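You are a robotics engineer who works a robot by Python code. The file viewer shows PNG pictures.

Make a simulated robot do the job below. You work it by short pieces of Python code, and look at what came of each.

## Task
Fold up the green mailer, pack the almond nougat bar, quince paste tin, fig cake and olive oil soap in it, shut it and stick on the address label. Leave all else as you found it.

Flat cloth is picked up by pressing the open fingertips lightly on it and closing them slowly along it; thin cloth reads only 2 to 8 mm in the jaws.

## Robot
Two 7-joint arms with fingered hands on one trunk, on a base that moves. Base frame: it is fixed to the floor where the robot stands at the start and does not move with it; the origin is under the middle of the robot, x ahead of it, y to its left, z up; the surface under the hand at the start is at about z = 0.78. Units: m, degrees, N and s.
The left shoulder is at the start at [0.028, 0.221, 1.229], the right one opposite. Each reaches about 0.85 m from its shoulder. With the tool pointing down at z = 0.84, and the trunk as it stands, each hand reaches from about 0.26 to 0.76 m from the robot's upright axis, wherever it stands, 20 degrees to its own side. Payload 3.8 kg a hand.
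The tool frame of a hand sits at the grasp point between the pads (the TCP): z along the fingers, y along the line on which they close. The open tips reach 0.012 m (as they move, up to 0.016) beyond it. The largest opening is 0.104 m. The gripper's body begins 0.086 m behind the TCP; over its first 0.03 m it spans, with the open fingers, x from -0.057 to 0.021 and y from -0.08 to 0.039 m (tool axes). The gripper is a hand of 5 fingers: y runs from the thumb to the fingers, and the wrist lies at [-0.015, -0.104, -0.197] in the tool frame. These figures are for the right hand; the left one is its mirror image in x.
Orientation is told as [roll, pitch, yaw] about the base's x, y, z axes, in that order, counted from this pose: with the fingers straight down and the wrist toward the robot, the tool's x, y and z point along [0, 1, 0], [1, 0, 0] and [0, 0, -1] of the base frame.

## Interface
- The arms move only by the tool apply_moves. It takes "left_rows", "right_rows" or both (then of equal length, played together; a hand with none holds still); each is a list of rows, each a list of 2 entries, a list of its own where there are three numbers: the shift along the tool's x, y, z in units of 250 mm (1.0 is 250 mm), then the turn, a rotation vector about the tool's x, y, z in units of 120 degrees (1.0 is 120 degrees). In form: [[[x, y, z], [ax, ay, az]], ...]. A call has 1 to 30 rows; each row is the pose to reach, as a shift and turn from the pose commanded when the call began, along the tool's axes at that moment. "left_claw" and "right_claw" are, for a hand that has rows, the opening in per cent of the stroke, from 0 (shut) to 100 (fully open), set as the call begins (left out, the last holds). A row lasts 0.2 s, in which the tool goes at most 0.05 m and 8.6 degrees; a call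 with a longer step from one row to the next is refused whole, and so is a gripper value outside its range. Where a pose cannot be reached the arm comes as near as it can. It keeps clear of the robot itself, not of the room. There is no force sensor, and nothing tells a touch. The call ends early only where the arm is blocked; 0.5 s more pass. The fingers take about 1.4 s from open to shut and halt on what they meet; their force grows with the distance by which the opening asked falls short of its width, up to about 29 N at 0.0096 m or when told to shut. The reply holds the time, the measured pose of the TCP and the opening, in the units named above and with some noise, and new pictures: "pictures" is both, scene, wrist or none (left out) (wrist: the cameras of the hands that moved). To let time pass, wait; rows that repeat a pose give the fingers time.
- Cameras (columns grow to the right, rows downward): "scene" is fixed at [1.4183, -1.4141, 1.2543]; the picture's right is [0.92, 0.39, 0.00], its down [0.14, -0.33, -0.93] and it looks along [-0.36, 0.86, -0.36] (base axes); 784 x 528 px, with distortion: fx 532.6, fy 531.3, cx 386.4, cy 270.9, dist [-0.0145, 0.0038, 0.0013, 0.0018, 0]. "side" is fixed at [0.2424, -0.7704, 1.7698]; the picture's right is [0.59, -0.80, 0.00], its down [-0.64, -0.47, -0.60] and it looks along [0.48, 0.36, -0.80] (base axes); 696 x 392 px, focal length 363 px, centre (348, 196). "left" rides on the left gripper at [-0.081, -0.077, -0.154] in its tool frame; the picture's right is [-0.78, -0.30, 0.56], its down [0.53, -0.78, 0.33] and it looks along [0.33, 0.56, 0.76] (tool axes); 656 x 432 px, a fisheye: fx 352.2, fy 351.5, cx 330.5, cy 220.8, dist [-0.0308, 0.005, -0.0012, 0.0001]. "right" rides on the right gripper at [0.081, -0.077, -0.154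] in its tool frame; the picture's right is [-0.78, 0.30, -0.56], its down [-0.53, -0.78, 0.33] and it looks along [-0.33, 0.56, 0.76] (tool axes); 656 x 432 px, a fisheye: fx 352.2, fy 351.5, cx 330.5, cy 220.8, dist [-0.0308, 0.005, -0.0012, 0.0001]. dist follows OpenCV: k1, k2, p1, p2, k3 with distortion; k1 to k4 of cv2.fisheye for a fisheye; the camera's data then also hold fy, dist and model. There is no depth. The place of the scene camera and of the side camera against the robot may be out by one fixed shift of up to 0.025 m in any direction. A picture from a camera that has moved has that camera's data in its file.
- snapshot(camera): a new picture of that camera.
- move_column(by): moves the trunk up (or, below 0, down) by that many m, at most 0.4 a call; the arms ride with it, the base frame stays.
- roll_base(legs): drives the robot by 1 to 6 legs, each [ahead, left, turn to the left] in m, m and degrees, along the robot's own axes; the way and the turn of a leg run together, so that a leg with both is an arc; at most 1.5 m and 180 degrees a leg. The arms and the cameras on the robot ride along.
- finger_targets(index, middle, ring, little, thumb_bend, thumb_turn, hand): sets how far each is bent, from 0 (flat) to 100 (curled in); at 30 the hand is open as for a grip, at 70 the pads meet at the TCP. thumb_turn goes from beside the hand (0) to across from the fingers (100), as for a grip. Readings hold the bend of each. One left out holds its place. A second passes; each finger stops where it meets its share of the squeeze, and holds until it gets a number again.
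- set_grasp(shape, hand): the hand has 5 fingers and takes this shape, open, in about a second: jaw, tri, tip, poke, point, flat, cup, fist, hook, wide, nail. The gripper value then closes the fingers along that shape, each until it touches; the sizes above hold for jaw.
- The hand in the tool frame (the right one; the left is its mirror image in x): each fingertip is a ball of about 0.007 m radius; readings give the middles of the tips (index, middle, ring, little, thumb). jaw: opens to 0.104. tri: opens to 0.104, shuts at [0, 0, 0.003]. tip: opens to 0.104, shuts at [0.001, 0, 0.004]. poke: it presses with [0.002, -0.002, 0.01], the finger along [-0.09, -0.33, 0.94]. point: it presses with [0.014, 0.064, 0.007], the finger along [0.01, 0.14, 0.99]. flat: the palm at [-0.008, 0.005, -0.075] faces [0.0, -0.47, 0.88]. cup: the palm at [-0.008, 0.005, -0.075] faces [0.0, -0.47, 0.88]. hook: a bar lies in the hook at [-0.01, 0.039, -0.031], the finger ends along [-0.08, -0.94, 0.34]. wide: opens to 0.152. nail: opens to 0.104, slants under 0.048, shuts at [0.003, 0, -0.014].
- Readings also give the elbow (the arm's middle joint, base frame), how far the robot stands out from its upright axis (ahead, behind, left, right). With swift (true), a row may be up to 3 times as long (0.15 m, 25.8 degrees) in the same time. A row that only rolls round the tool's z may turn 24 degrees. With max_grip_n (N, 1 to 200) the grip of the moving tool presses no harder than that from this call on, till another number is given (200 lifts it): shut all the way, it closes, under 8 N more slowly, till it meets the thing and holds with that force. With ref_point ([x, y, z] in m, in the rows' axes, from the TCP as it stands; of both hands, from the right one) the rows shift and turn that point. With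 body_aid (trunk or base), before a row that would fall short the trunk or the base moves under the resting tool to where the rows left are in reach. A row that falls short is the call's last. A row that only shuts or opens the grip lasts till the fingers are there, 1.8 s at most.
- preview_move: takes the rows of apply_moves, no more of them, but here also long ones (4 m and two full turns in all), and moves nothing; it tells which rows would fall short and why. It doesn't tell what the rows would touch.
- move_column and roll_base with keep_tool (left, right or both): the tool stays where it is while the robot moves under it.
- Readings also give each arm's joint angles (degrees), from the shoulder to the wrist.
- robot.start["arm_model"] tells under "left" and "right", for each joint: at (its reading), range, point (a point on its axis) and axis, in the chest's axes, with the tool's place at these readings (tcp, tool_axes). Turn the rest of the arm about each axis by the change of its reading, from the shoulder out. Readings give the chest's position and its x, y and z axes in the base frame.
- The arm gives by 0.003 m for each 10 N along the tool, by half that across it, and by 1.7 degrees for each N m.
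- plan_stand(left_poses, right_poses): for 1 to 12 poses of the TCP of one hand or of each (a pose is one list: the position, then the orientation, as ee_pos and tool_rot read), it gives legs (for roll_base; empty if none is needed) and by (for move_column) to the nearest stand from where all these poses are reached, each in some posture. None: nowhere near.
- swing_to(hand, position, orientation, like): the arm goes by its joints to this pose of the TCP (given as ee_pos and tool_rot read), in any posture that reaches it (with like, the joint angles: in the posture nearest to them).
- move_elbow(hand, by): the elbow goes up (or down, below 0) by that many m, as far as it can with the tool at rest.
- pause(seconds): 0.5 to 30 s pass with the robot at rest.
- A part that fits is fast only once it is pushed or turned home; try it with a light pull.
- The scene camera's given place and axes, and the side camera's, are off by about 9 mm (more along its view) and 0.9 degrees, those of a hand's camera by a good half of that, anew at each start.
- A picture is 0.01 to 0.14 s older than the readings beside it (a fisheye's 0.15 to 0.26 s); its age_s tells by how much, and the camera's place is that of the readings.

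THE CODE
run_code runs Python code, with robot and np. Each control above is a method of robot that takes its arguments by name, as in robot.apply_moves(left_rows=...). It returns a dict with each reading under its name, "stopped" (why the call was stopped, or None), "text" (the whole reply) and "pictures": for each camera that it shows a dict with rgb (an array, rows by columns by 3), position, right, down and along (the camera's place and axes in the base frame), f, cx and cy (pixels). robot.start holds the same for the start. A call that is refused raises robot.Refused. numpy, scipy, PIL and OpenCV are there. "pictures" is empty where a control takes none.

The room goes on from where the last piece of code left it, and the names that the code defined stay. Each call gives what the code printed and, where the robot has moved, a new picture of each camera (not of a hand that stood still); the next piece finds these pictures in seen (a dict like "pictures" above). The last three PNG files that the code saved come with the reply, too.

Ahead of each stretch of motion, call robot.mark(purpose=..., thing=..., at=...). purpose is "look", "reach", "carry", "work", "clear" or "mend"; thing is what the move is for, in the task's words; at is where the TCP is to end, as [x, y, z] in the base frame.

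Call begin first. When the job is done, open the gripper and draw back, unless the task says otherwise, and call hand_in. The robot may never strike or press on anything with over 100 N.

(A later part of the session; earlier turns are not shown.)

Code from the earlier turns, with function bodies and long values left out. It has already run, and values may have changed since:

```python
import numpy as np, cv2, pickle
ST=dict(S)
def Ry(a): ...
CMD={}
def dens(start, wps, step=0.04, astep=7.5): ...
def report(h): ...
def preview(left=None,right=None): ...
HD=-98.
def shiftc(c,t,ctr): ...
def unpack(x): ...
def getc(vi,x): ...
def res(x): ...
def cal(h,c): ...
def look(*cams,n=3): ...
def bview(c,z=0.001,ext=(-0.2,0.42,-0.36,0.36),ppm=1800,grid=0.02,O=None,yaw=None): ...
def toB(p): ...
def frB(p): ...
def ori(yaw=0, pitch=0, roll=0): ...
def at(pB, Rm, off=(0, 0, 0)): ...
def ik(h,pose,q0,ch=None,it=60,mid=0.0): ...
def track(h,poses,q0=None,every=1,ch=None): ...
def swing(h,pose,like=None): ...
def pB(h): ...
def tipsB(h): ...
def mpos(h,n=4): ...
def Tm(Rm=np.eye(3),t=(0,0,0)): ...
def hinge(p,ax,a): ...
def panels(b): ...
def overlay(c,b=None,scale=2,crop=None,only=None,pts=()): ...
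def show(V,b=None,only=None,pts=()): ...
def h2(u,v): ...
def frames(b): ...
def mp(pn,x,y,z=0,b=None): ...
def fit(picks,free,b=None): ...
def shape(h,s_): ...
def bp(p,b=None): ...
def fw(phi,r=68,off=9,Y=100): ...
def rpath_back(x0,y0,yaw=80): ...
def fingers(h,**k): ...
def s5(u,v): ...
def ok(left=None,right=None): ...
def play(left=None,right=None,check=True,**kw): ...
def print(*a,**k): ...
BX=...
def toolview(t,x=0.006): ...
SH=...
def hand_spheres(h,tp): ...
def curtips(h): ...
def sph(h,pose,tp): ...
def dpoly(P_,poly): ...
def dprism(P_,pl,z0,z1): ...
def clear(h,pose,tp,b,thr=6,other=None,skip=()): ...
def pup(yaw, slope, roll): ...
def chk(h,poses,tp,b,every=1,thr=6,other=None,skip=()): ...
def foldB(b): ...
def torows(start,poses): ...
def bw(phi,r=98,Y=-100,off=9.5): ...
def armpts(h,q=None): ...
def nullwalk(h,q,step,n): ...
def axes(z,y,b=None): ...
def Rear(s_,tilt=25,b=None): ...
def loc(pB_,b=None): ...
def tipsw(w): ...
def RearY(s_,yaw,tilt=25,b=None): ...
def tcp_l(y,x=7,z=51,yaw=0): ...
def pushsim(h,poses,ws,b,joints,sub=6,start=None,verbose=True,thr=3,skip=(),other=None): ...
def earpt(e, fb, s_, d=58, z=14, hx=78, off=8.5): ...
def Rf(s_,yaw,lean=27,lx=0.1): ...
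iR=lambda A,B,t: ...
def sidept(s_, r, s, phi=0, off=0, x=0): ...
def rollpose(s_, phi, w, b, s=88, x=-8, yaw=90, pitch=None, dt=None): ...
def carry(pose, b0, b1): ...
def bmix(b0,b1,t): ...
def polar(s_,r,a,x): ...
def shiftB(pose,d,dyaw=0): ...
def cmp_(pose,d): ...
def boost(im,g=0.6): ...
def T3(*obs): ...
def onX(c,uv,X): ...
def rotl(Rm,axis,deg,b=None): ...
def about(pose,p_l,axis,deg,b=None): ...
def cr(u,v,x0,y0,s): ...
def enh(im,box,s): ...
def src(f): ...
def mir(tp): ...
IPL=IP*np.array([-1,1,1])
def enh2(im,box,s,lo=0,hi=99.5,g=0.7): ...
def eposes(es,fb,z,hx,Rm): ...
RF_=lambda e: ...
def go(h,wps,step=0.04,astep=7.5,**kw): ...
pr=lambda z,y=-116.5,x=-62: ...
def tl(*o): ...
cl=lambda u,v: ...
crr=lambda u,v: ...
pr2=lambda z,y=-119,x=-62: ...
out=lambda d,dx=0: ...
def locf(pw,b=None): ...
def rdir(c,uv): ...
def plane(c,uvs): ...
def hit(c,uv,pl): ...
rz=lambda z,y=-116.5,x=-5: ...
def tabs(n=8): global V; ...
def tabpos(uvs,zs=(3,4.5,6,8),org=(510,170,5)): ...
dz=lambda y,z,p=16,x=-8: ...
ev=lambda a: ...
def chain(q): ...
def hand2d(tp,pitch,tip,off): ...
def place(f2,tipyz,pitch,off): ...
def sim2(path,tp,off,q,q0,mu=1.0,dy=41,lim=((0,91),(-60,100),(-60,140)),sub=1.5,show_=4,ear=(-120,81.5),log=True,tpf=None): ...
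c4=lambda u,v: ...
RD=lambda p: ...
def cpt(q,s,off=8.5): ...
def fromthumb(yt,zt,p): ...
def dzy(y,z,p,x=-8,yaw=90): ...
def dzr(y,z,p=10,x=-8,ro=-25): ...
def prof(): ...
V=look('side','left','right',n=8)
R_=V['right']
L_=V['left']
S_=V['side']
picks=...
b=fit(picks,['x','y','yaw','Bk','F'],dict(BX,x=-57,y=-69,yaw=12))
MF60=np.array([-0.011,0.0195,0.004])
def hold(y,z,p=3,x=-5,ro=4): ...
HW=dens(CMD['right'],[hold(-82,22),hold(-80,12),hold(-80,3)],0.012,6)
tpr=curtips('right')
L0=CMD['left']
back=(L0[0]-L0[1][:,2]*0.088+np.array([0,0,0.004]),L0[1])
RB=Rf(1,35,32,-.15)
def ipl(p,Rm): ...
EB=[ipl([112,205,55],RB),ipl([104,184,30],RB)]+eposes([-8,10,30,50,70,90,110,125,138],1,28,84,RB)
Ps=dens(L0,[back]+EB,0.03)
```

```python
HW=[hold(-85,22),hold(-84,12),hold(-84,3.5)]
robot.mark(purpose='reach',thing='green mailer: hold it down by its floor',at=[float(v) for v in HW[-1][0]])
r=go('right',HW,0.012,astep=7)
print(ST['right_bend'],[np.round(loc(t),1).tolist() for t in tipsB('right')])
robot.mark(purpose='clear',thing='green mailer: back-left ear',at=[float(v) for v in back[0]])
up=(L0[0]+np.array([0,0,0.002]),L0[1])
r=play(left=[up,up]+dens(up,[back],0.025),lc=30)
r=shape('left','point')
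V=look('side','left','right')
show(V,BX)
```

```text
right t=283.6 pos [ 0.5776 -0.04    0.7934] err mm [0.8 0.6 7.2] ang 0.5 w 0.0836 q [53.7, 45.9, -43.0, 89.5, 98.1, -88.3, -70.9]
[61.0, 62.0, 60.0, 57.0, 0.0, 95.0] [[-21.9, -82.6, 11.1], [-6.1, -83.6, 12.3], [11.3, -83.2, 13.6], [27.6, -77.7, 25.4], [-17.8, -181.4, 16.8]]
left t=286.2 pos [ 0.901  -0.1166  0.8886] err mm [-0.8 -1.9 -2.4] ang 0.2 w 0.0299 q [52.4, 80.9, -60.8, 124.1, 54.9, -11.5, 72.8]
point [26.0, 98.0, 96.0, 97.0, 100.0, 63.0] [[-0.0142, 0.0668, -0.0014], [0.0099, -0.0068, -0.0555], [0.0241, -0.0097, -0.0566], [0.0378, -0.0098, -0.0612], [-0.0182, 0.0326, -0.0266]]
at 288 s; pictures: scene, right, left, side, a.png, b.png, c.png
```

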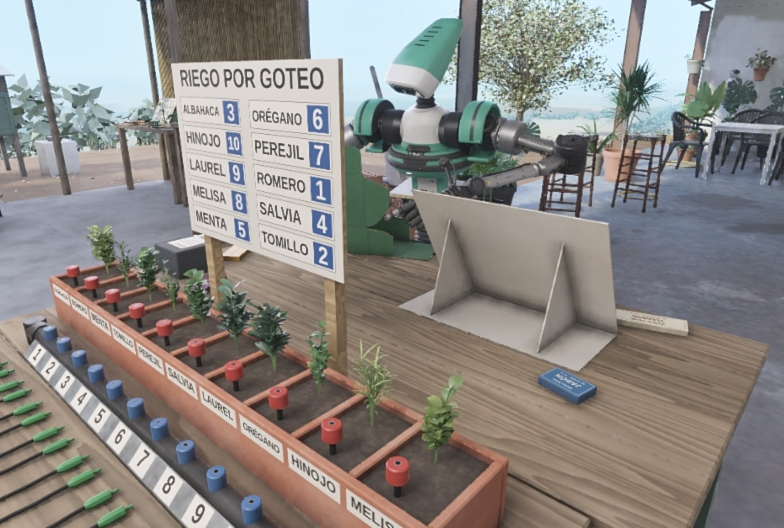

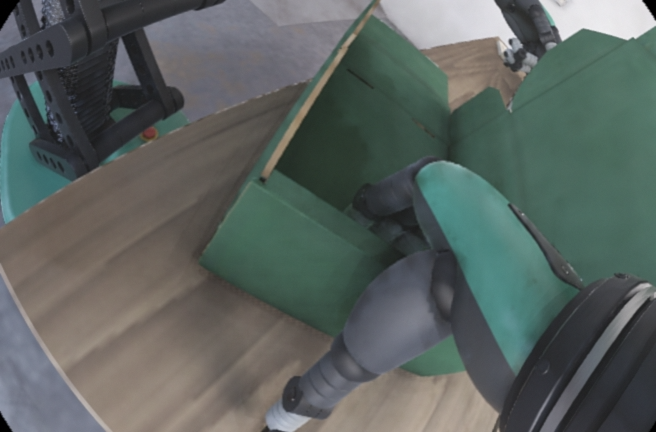

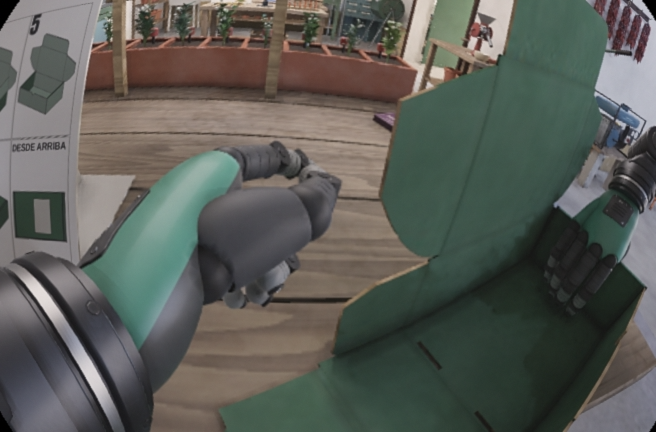

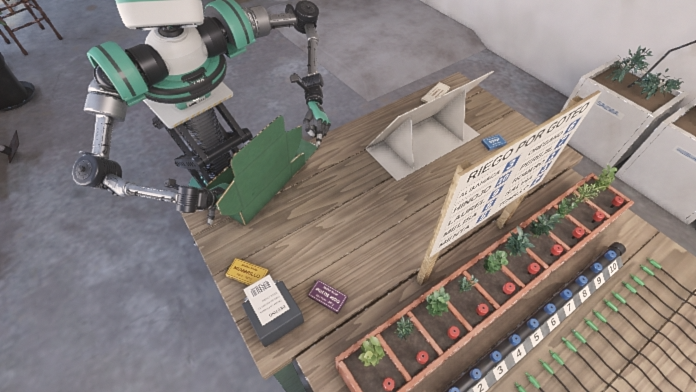

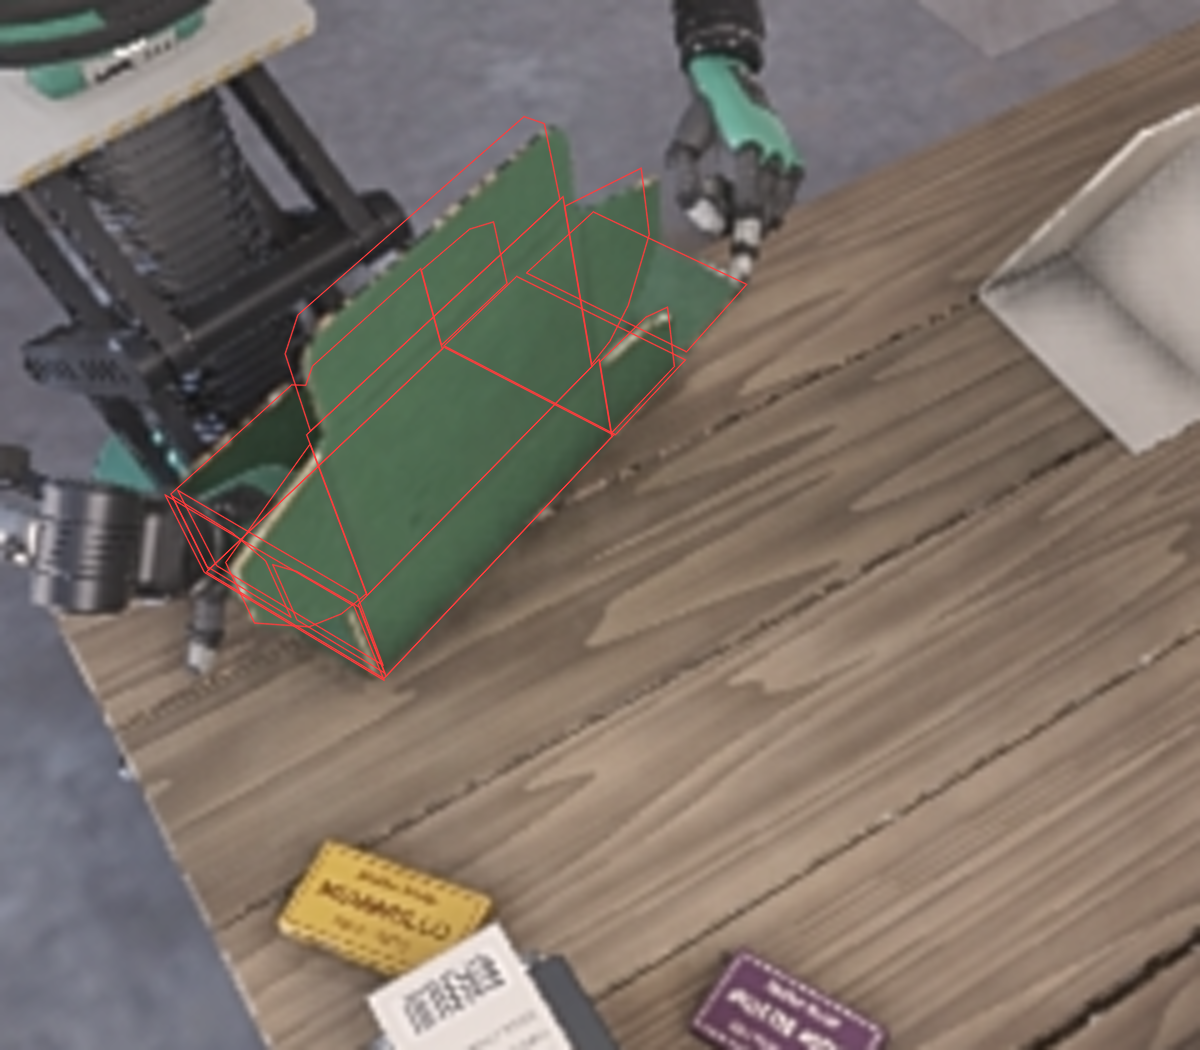

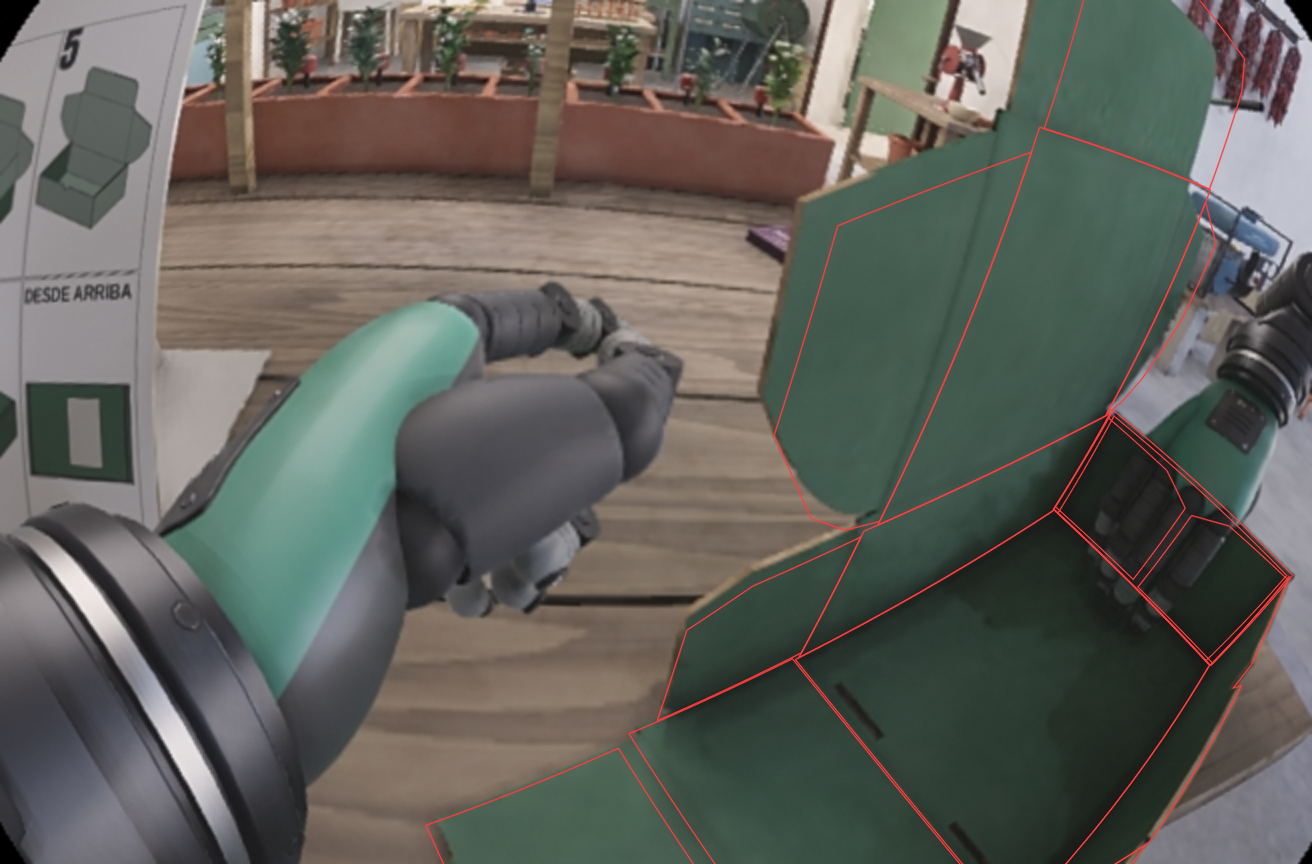

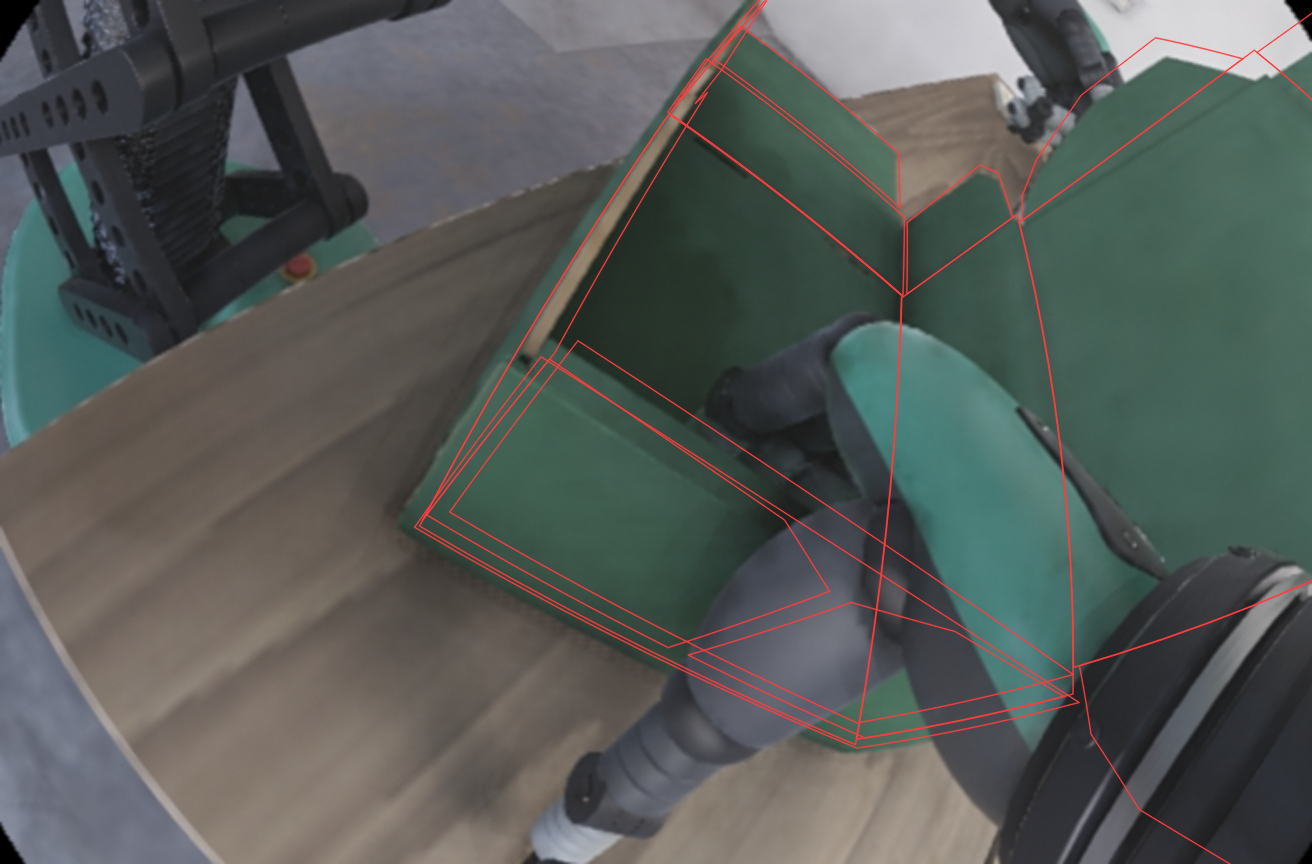

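```python
BX.update(Bk=86.5)
EB=[ipl([114,205,55],RB),ipl([106,184,30],RB)]+eposes([-8,10,30,50,70,90,110,125,138],1,28,84,RB)
Ps=dens(CMD['left'],EB,0.024)
chk('left',Ps,'point',BX,thr=4,skip=('eBL',))
ret=eposes([120,100,78],1,28,84,RB)
robot.mark(purpose='work',thing='green mailer: fold the back-left ear in',at=[float(v) for v in EB[-1][0]])
r=play(left=Ps+[Ps[-1]]+dens(EB[-1],ret,0.024))
print(ST['left_bend']); report('right')
BX.update(eBL=90,Bk=89)
V=look('side','left','right')
show(V,BX)
```

```text
left t=292.9 pos [ 0.8606 -0.0173  0.7889] err mm [-0.1 -2.  -1.8] ang 0.3 w 0.0963 q [50.0, 75.5, -71.1, 130.4, 40.9, -21.4, 62.9]
[29.0, 100.0, 100.0, 100.0, 98.0, 87.0]
right t=292.9 pos [ 0.5775 -0.0408  0.7938] err mm [ 0.7 -0.2  7.6] ang 0.6 w 0.0835 q [53.6, 45.8, -42.9, 89.2, 98.3, -88.4, -71.2]
at 293 s; pictures: scene, left, side, a.png, b.png, c.png
```

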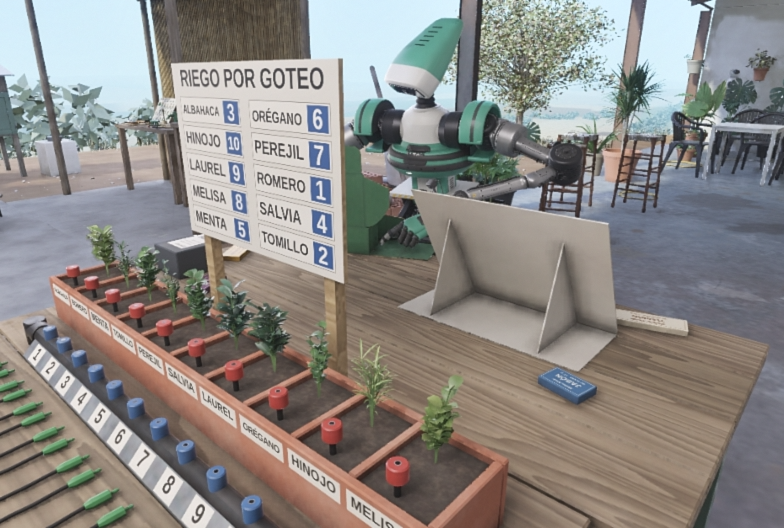

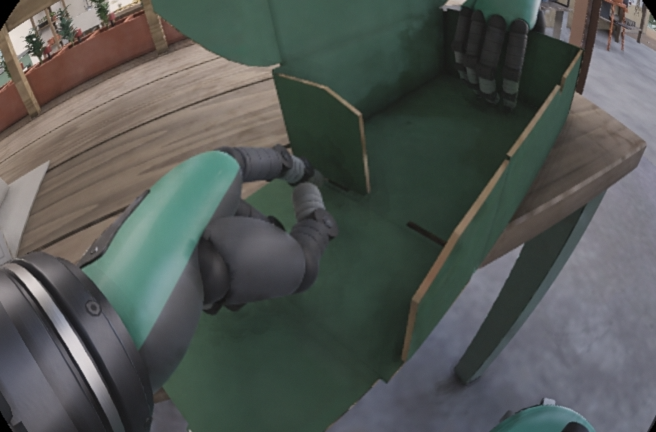

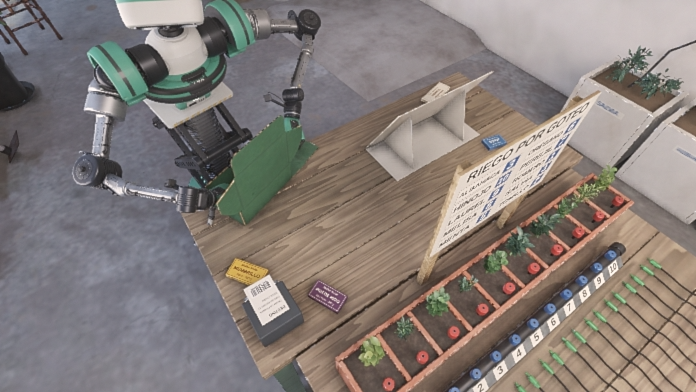

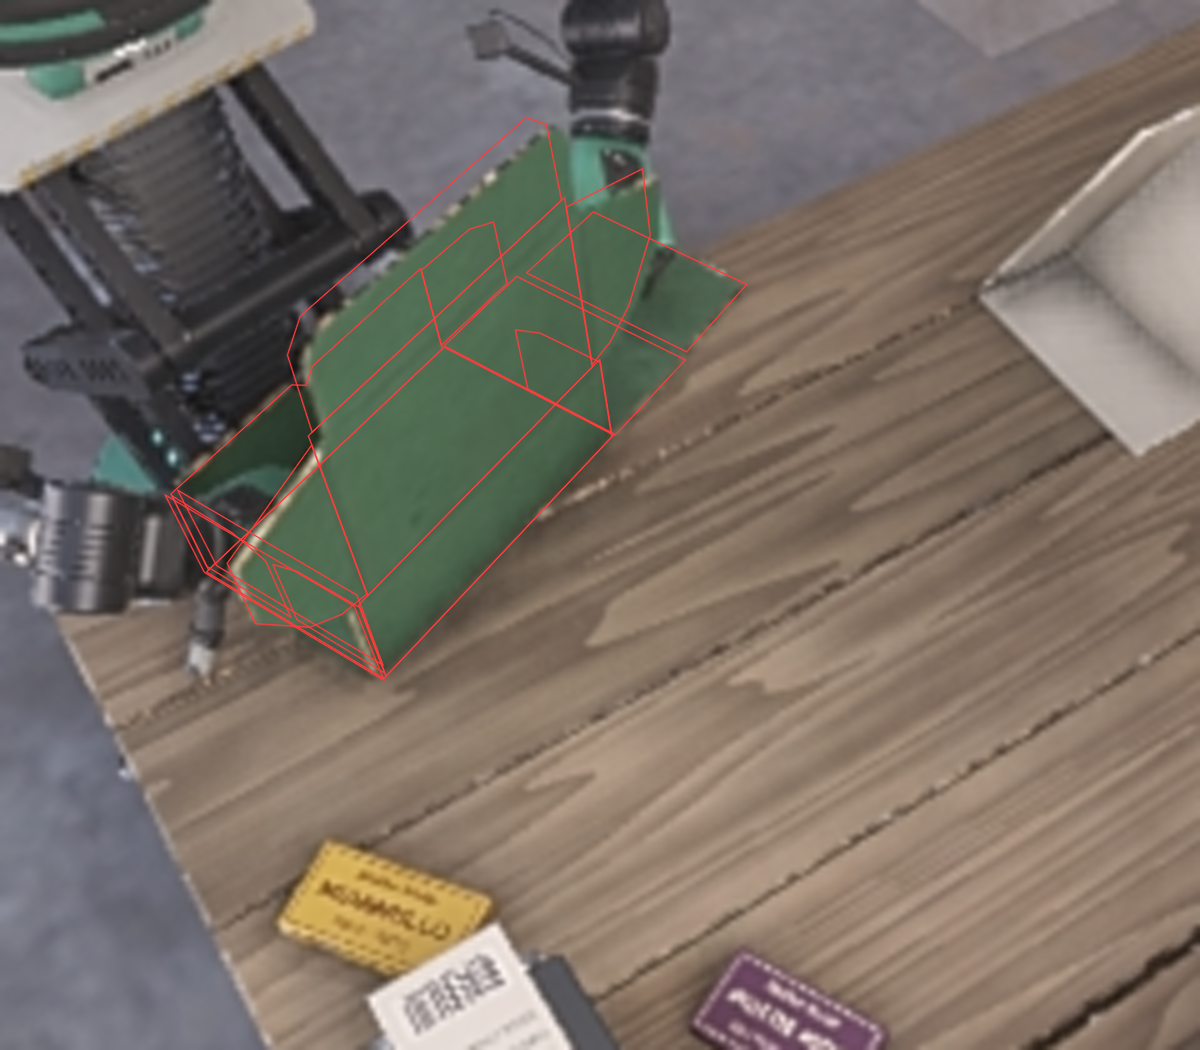

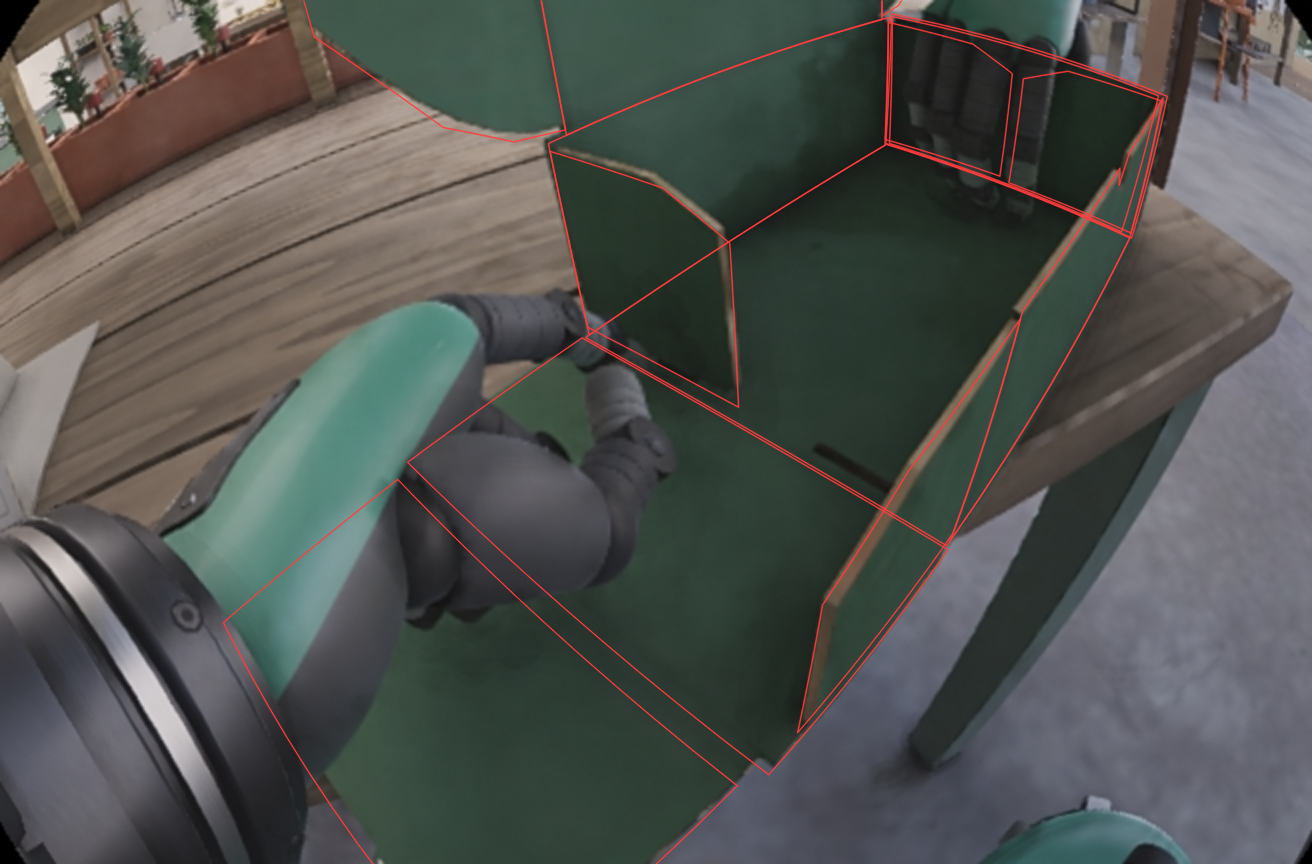

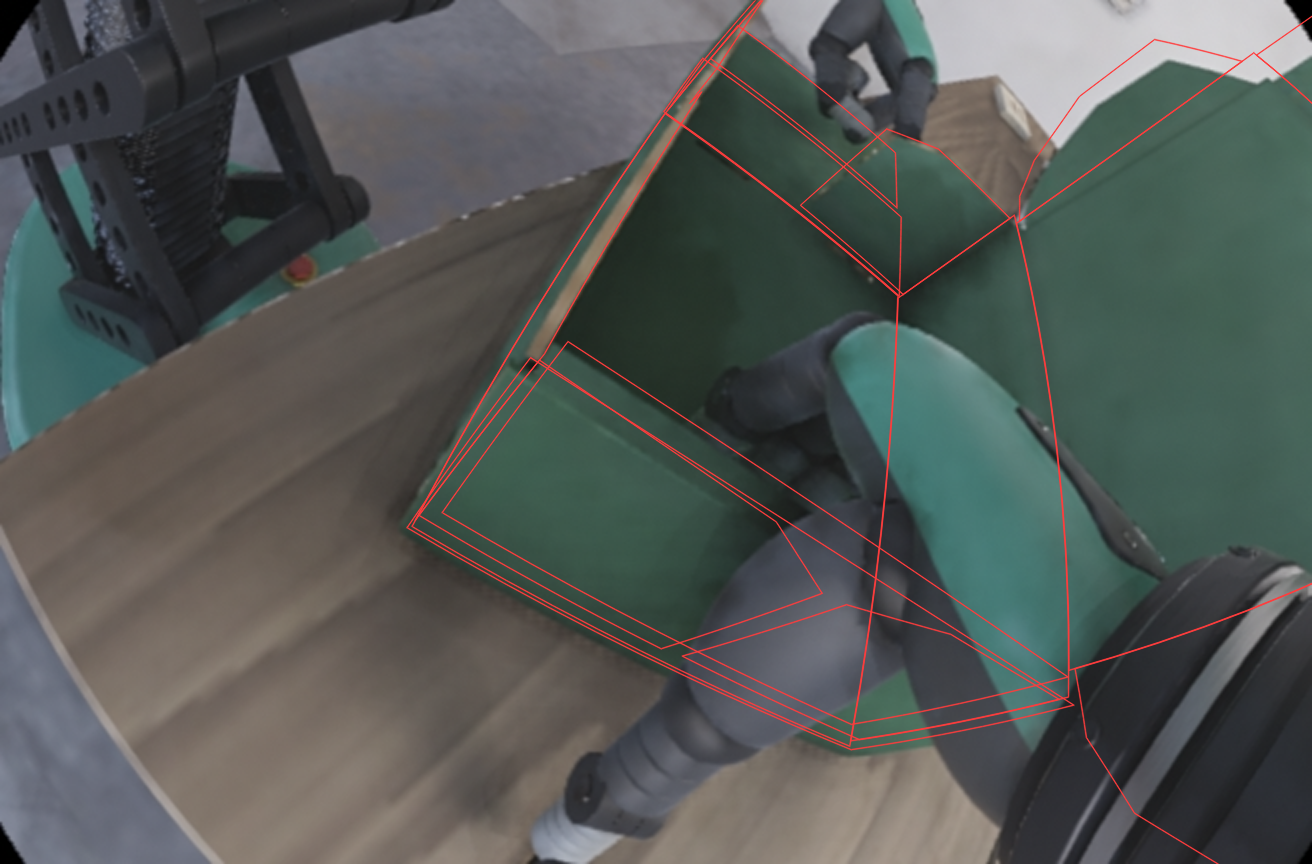

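```python
BX.update(Bk=87.3,lid=-1.5)
RF0=RF_(0)
TW=[ipl([5,190,40],iR(RB,RF0,.25)),ipl([-50,222,40],iR(RB,RF0,.6)),ipl([-94,218,28],iR(RB,RF0,.9)),ipl([-96,190,16],RF0)]
EF=eposes([-6,15,35,55,75,95,115,128,138],-1,14,76,RF_)
P1=dens(CMD['left'],TW,0.03); P2=dens(TW[-1],EF,0.022)
print(len(P1),len(P2))
preview(left=(P1+P2)[:30]); track('left',P1+P2,every=2)
chk('left',P1,'point',BX,thr=4)
chk('left',P2,'point',BX,thr=4,skip=('eFL',))
for e,p in zip([-6,15,35,55,75,95,115,128,138],EF):
    print(e,clear('left',p,SH['point'] if not isinstance(SH['point'],str) else 'point',dict(BX,eFL=max(e,0)),thr=3))
```

```text
10 9
0 [ 53  80 -74 132  48 -18  53] err 0.0001 elbow [-409.  504.  270.] wrist [-210.  267.  158.]
2 [ 58  89 -79 134  73 -13  19] err 0.0001 elbow [-437.  512.  302.] wrist [-222.  303.  167.]
4 [ 57  96 -81 137 100 -11 -21] err 0.0001 elbow [-464.  514.  327.] wrist [-247.  322.  171.]
6 [ 59 100 -85 140 113 -12 -48] err 0.0000 elbow [-482.  513.  340.] wrist [-267.  328.  173.]
8 [ 58 101 -87 142 109 -12 -56] err 0.0000 elbow [-487.  513.  343.] wrist [-281.  320.  172.]
10 [ 52  91 -79 141  72 -14 -23] err 0.0000 elbow [-446.  513.  307.] wrist [-263.  280.  162.]
12 [ 53  86 -77 135  80 -15 -26] err 0.0000 elbow [-430.  510.  292.] wrist [-231.  286.  156.]
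14 [ 53  79 -76 131  66 -16  -7] err 0.0000 elbow [-404.  502.  264.] wrist [-208.  264.  149.]
16 [ 48  71 -70 130  44 -21  17] err 0.0001 elbow [-385.  487.  229.] wrist [-207.  224.  142.]
18 [ 42  66 -66 132  33 -25  27] err 0.0000 elbow [-384.  478.  207.] wrist [-219.  201.  139.]
left 1 {'indexT/sL': 3}
left 2 {'indexT/sL': 3}
left 3 {'indexT/sL': 3}
left 4 {'indexT/sL': 3}
left 5 {'indexT/sL': 3, 'indexT/base': 4}
left 6 {'indexT/base': 4}
left 7 {'indexT/base': 4}
left 8 {'indexT/base': 4}
-6 {}
15 {'indexT/eFL': -3, 'index2/eFL': -1}
35 {'indexT/eFL': -2, 'index2/eFL': 0}
55 {'indexT/eFL': -2, 'index2/eFL': 2}
75 {'indexT/eFL': -1}
95 {'indexT/eFL': 0}
115 {'indexT/eFL': 1}
128 {'indexT/eFL': 2}
138 {'indexT/eFL': 2}
at 293 s; pictures: scene, side
```

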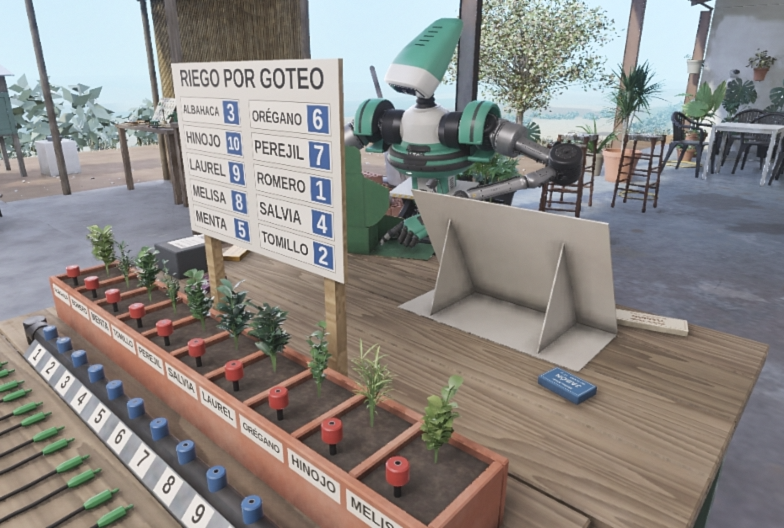

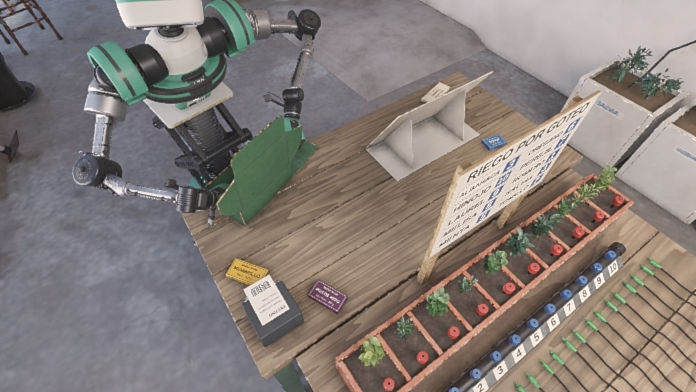

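```python
TW[-1]=ipl([-96,190,18],RF0)
EF=eposes([-6,15,35,55,75,95,115,128,139],-1,17,77,RF_)
P1=dens(CMD['left'],TW,0.03); P2=dens(TW[-1],EF,0.022)
ret=dens(EF[-1],eposes([120,100,76],-1,19,77,RF_),0.024)
robot.mark(purpose='work',thing='green mailer: fold the front-left ear in',at=[float(v) for v in EF[-1][0]])
r=play(left=P1+P2+[P2[-1]]+ret)
print(ST['left_bend']); report('right')
BX.update(eFL=90)
V=look('side','left','right')
show(V,BX)
```

```text
left t=298.2 pos [ 0.8805 -0.0039  0.7765] err mm [-1.7 -1.5 -2.3] ang 0.2 w 0.0 q [53.4, 78.7, -75.2, 131.2, 64.6, -16.7, -5.2]
[29.0, 100.0, 100.0, 100.0, 98.0, 87.0]
right t=298.2 pos [ 0.5774 -0.042   0.7932] err mm [ 0.6 -1.4  7. ] ang 0.8 w 0.0835 q [53.6, 45.7, -42.9, 89.1, 98.2, -88.2, -71.1]
at 298 s; pictures: scene, left, side, a.png, b.png, c.png
```

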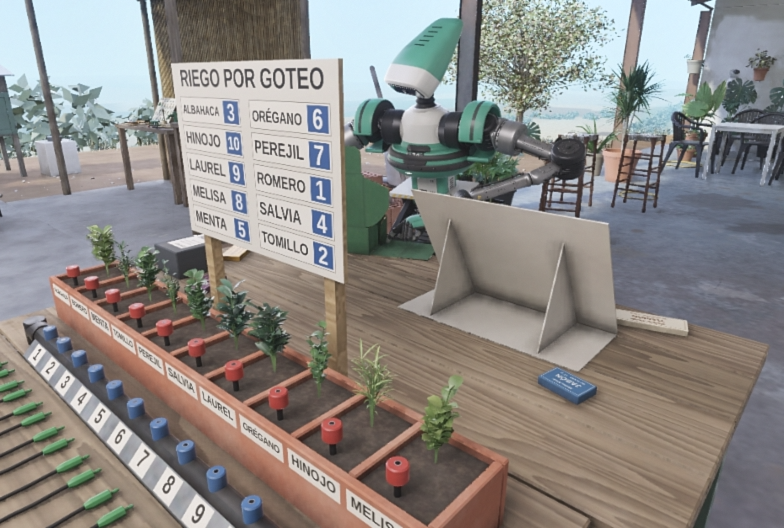

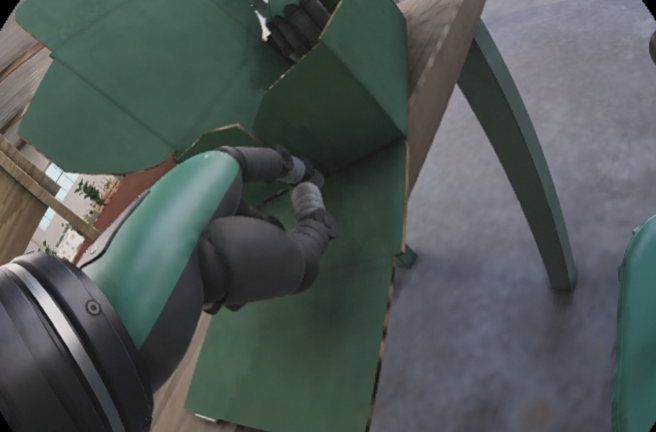

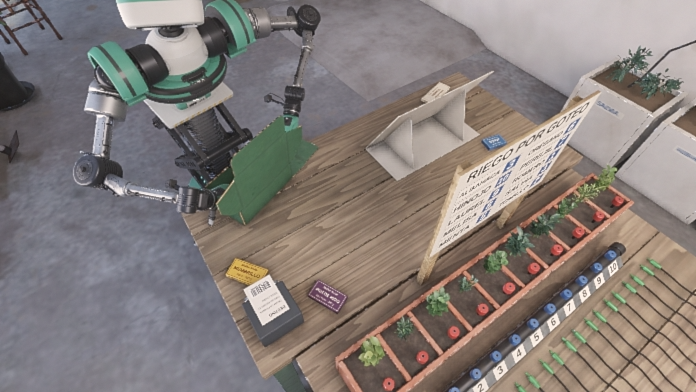

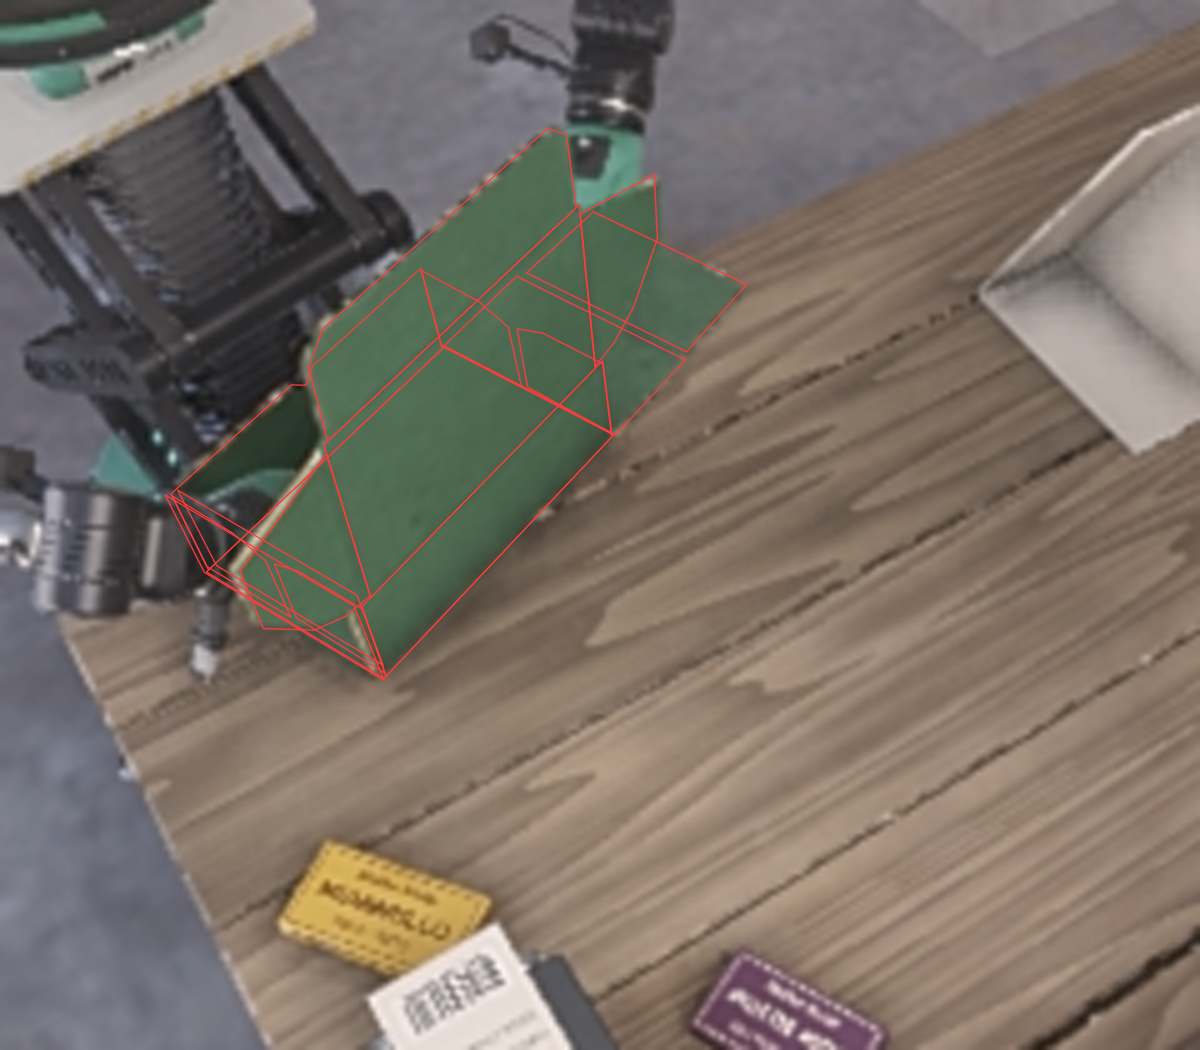

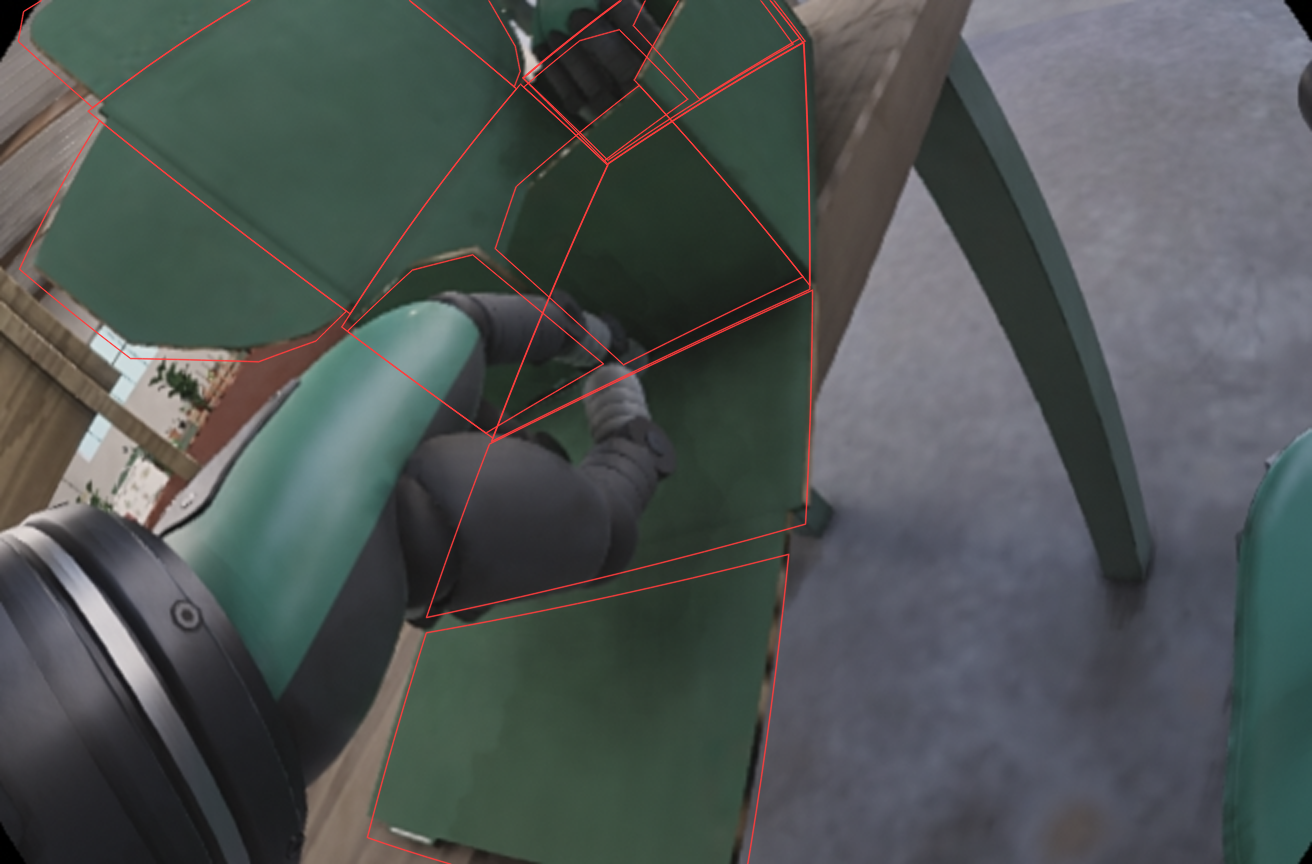

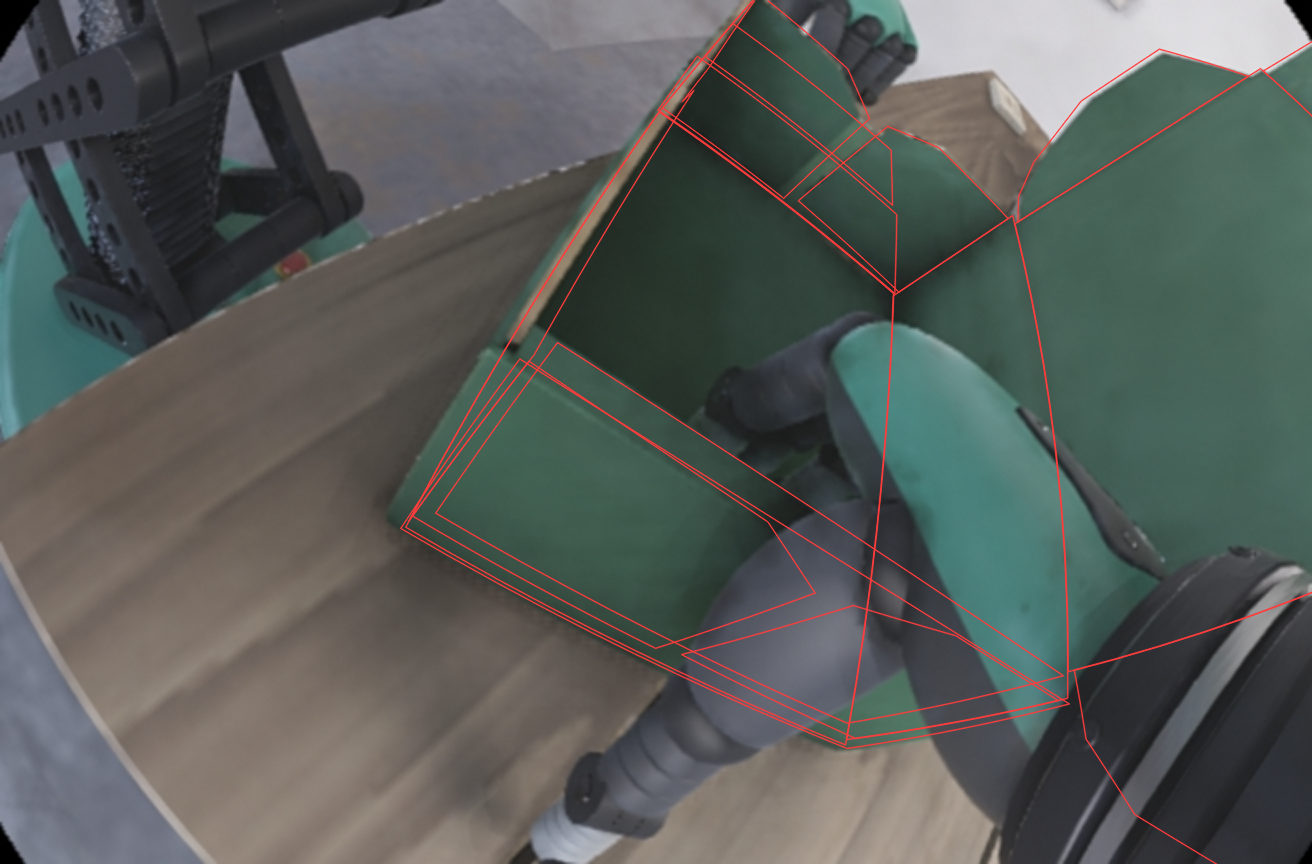

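```python
BX.update(eFL=92,x=-60)
MF66L=np.array([0.003,0.012,0.004])
def dl(y,z,p,x=0,yaw=90): return at(bp([x,y,z]),ori(BX['yaw']-yaw,p),MF66L)
def oL(yaw,p): return ori(BX['yaw']-yaw,p)
Rc=CMD['left'][1]; Rt=oL(55,63)
TW=[ipl([-30,185,42],Rc),ipl([-50,255,58],iR(Rc,Rt,.35)),ipl([-72,312,45],iR(Rc,Rt,.75)),ipl([-76,322,0],Rt),ipl([-62,300,-20],Rt),ipl([-38,272,-18],Rt)]
P1=dens(CMD['left'],TW,0.035)
def arcL(a,r,x,yaw,p): return ipl([x,123+r*np.cos(np.radians(a)),2+r*np.sin(np.radians(a))],oL(yaw,p))
AW=[arcL(5,149,-37,55,63),arcL(18,148,-35,57,62),arcL(32,147,-32,61,61),arcL(45,146,-28,66,60),arcL(57,146,-24,72,58)]
P2=dens(TW[-1],AW,0.028)
print(len(P1),len(P2)); preview(left=P1+P2); track('left',P1+P2,every=3)
chk('left',P1,'point',BX,thr=6); chk('left',P2,'point',BX,thr=6,skip=('sL','iL'))
print(np.round(loc(toB(AW[-1][0]+AW[-1][1]@MF66L)*1000),0))
```

```text
13 10
0 [ 55  85 -76 134  76 -15 -15] err 0.0000 elbow [-421.  510.  287.] wrist [-217.  283.  165.]
3 [ 68 100 -94 139 137  -6 -79] err 0.0424 elbow [-484.  515.  331.] wrist [-264.  332.  169.]
4 [ 68 103 -94 141 137  -5 -79] err 0.0855 elbow [-498.  513.  340.] wrist [-275.  334.  178.]
5 [ 68 104 -94 142 137  -3 -78] err 0.1341 elbow [-503.  513.  343.] wrist [-279.  333.  181.]
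6 [ 68 105 -94 143 137  -1 -77] err 0.1829 elbow [-505.  512.  345.] wrist [-282.  333.  183.]
9 [  36   81 -102  102   52   77   -8] err 0.0000 elbow [-438.  506.  250.] wrist [-371.  416.  -60.]
12 [  39   72 -100   98   55   71   -9] err 0.0000 elbow [-415.  492.  217.] wrist [-323.  376.  -78.]
15 [ 42  81 -99 109  55  65  -8] err 0.0000 elbow [-430.  506.  254.] wrist [-317.  375.  -26.]
18 [ 47  87 -96 118  50  56  -1] err 0.0000 elbow [-442.  513.  286.] wrist [-292.  371.   29.]
21 [ 53  88 -91 121  42  47  13] err 0.0000 elbow [-440.  513.  293.] wrist [-249.  360.   73.]
22 [ 55  88 -89 122  37  44  19] err 0.0000 elbow [-436.  513.  292.] wrist [-233.  355.   87.]
left 12 {'index2/iL': 3, 'index1/iL': 4}
[-15. 231.  79.]
at 298 s; pictures: scene, side
```

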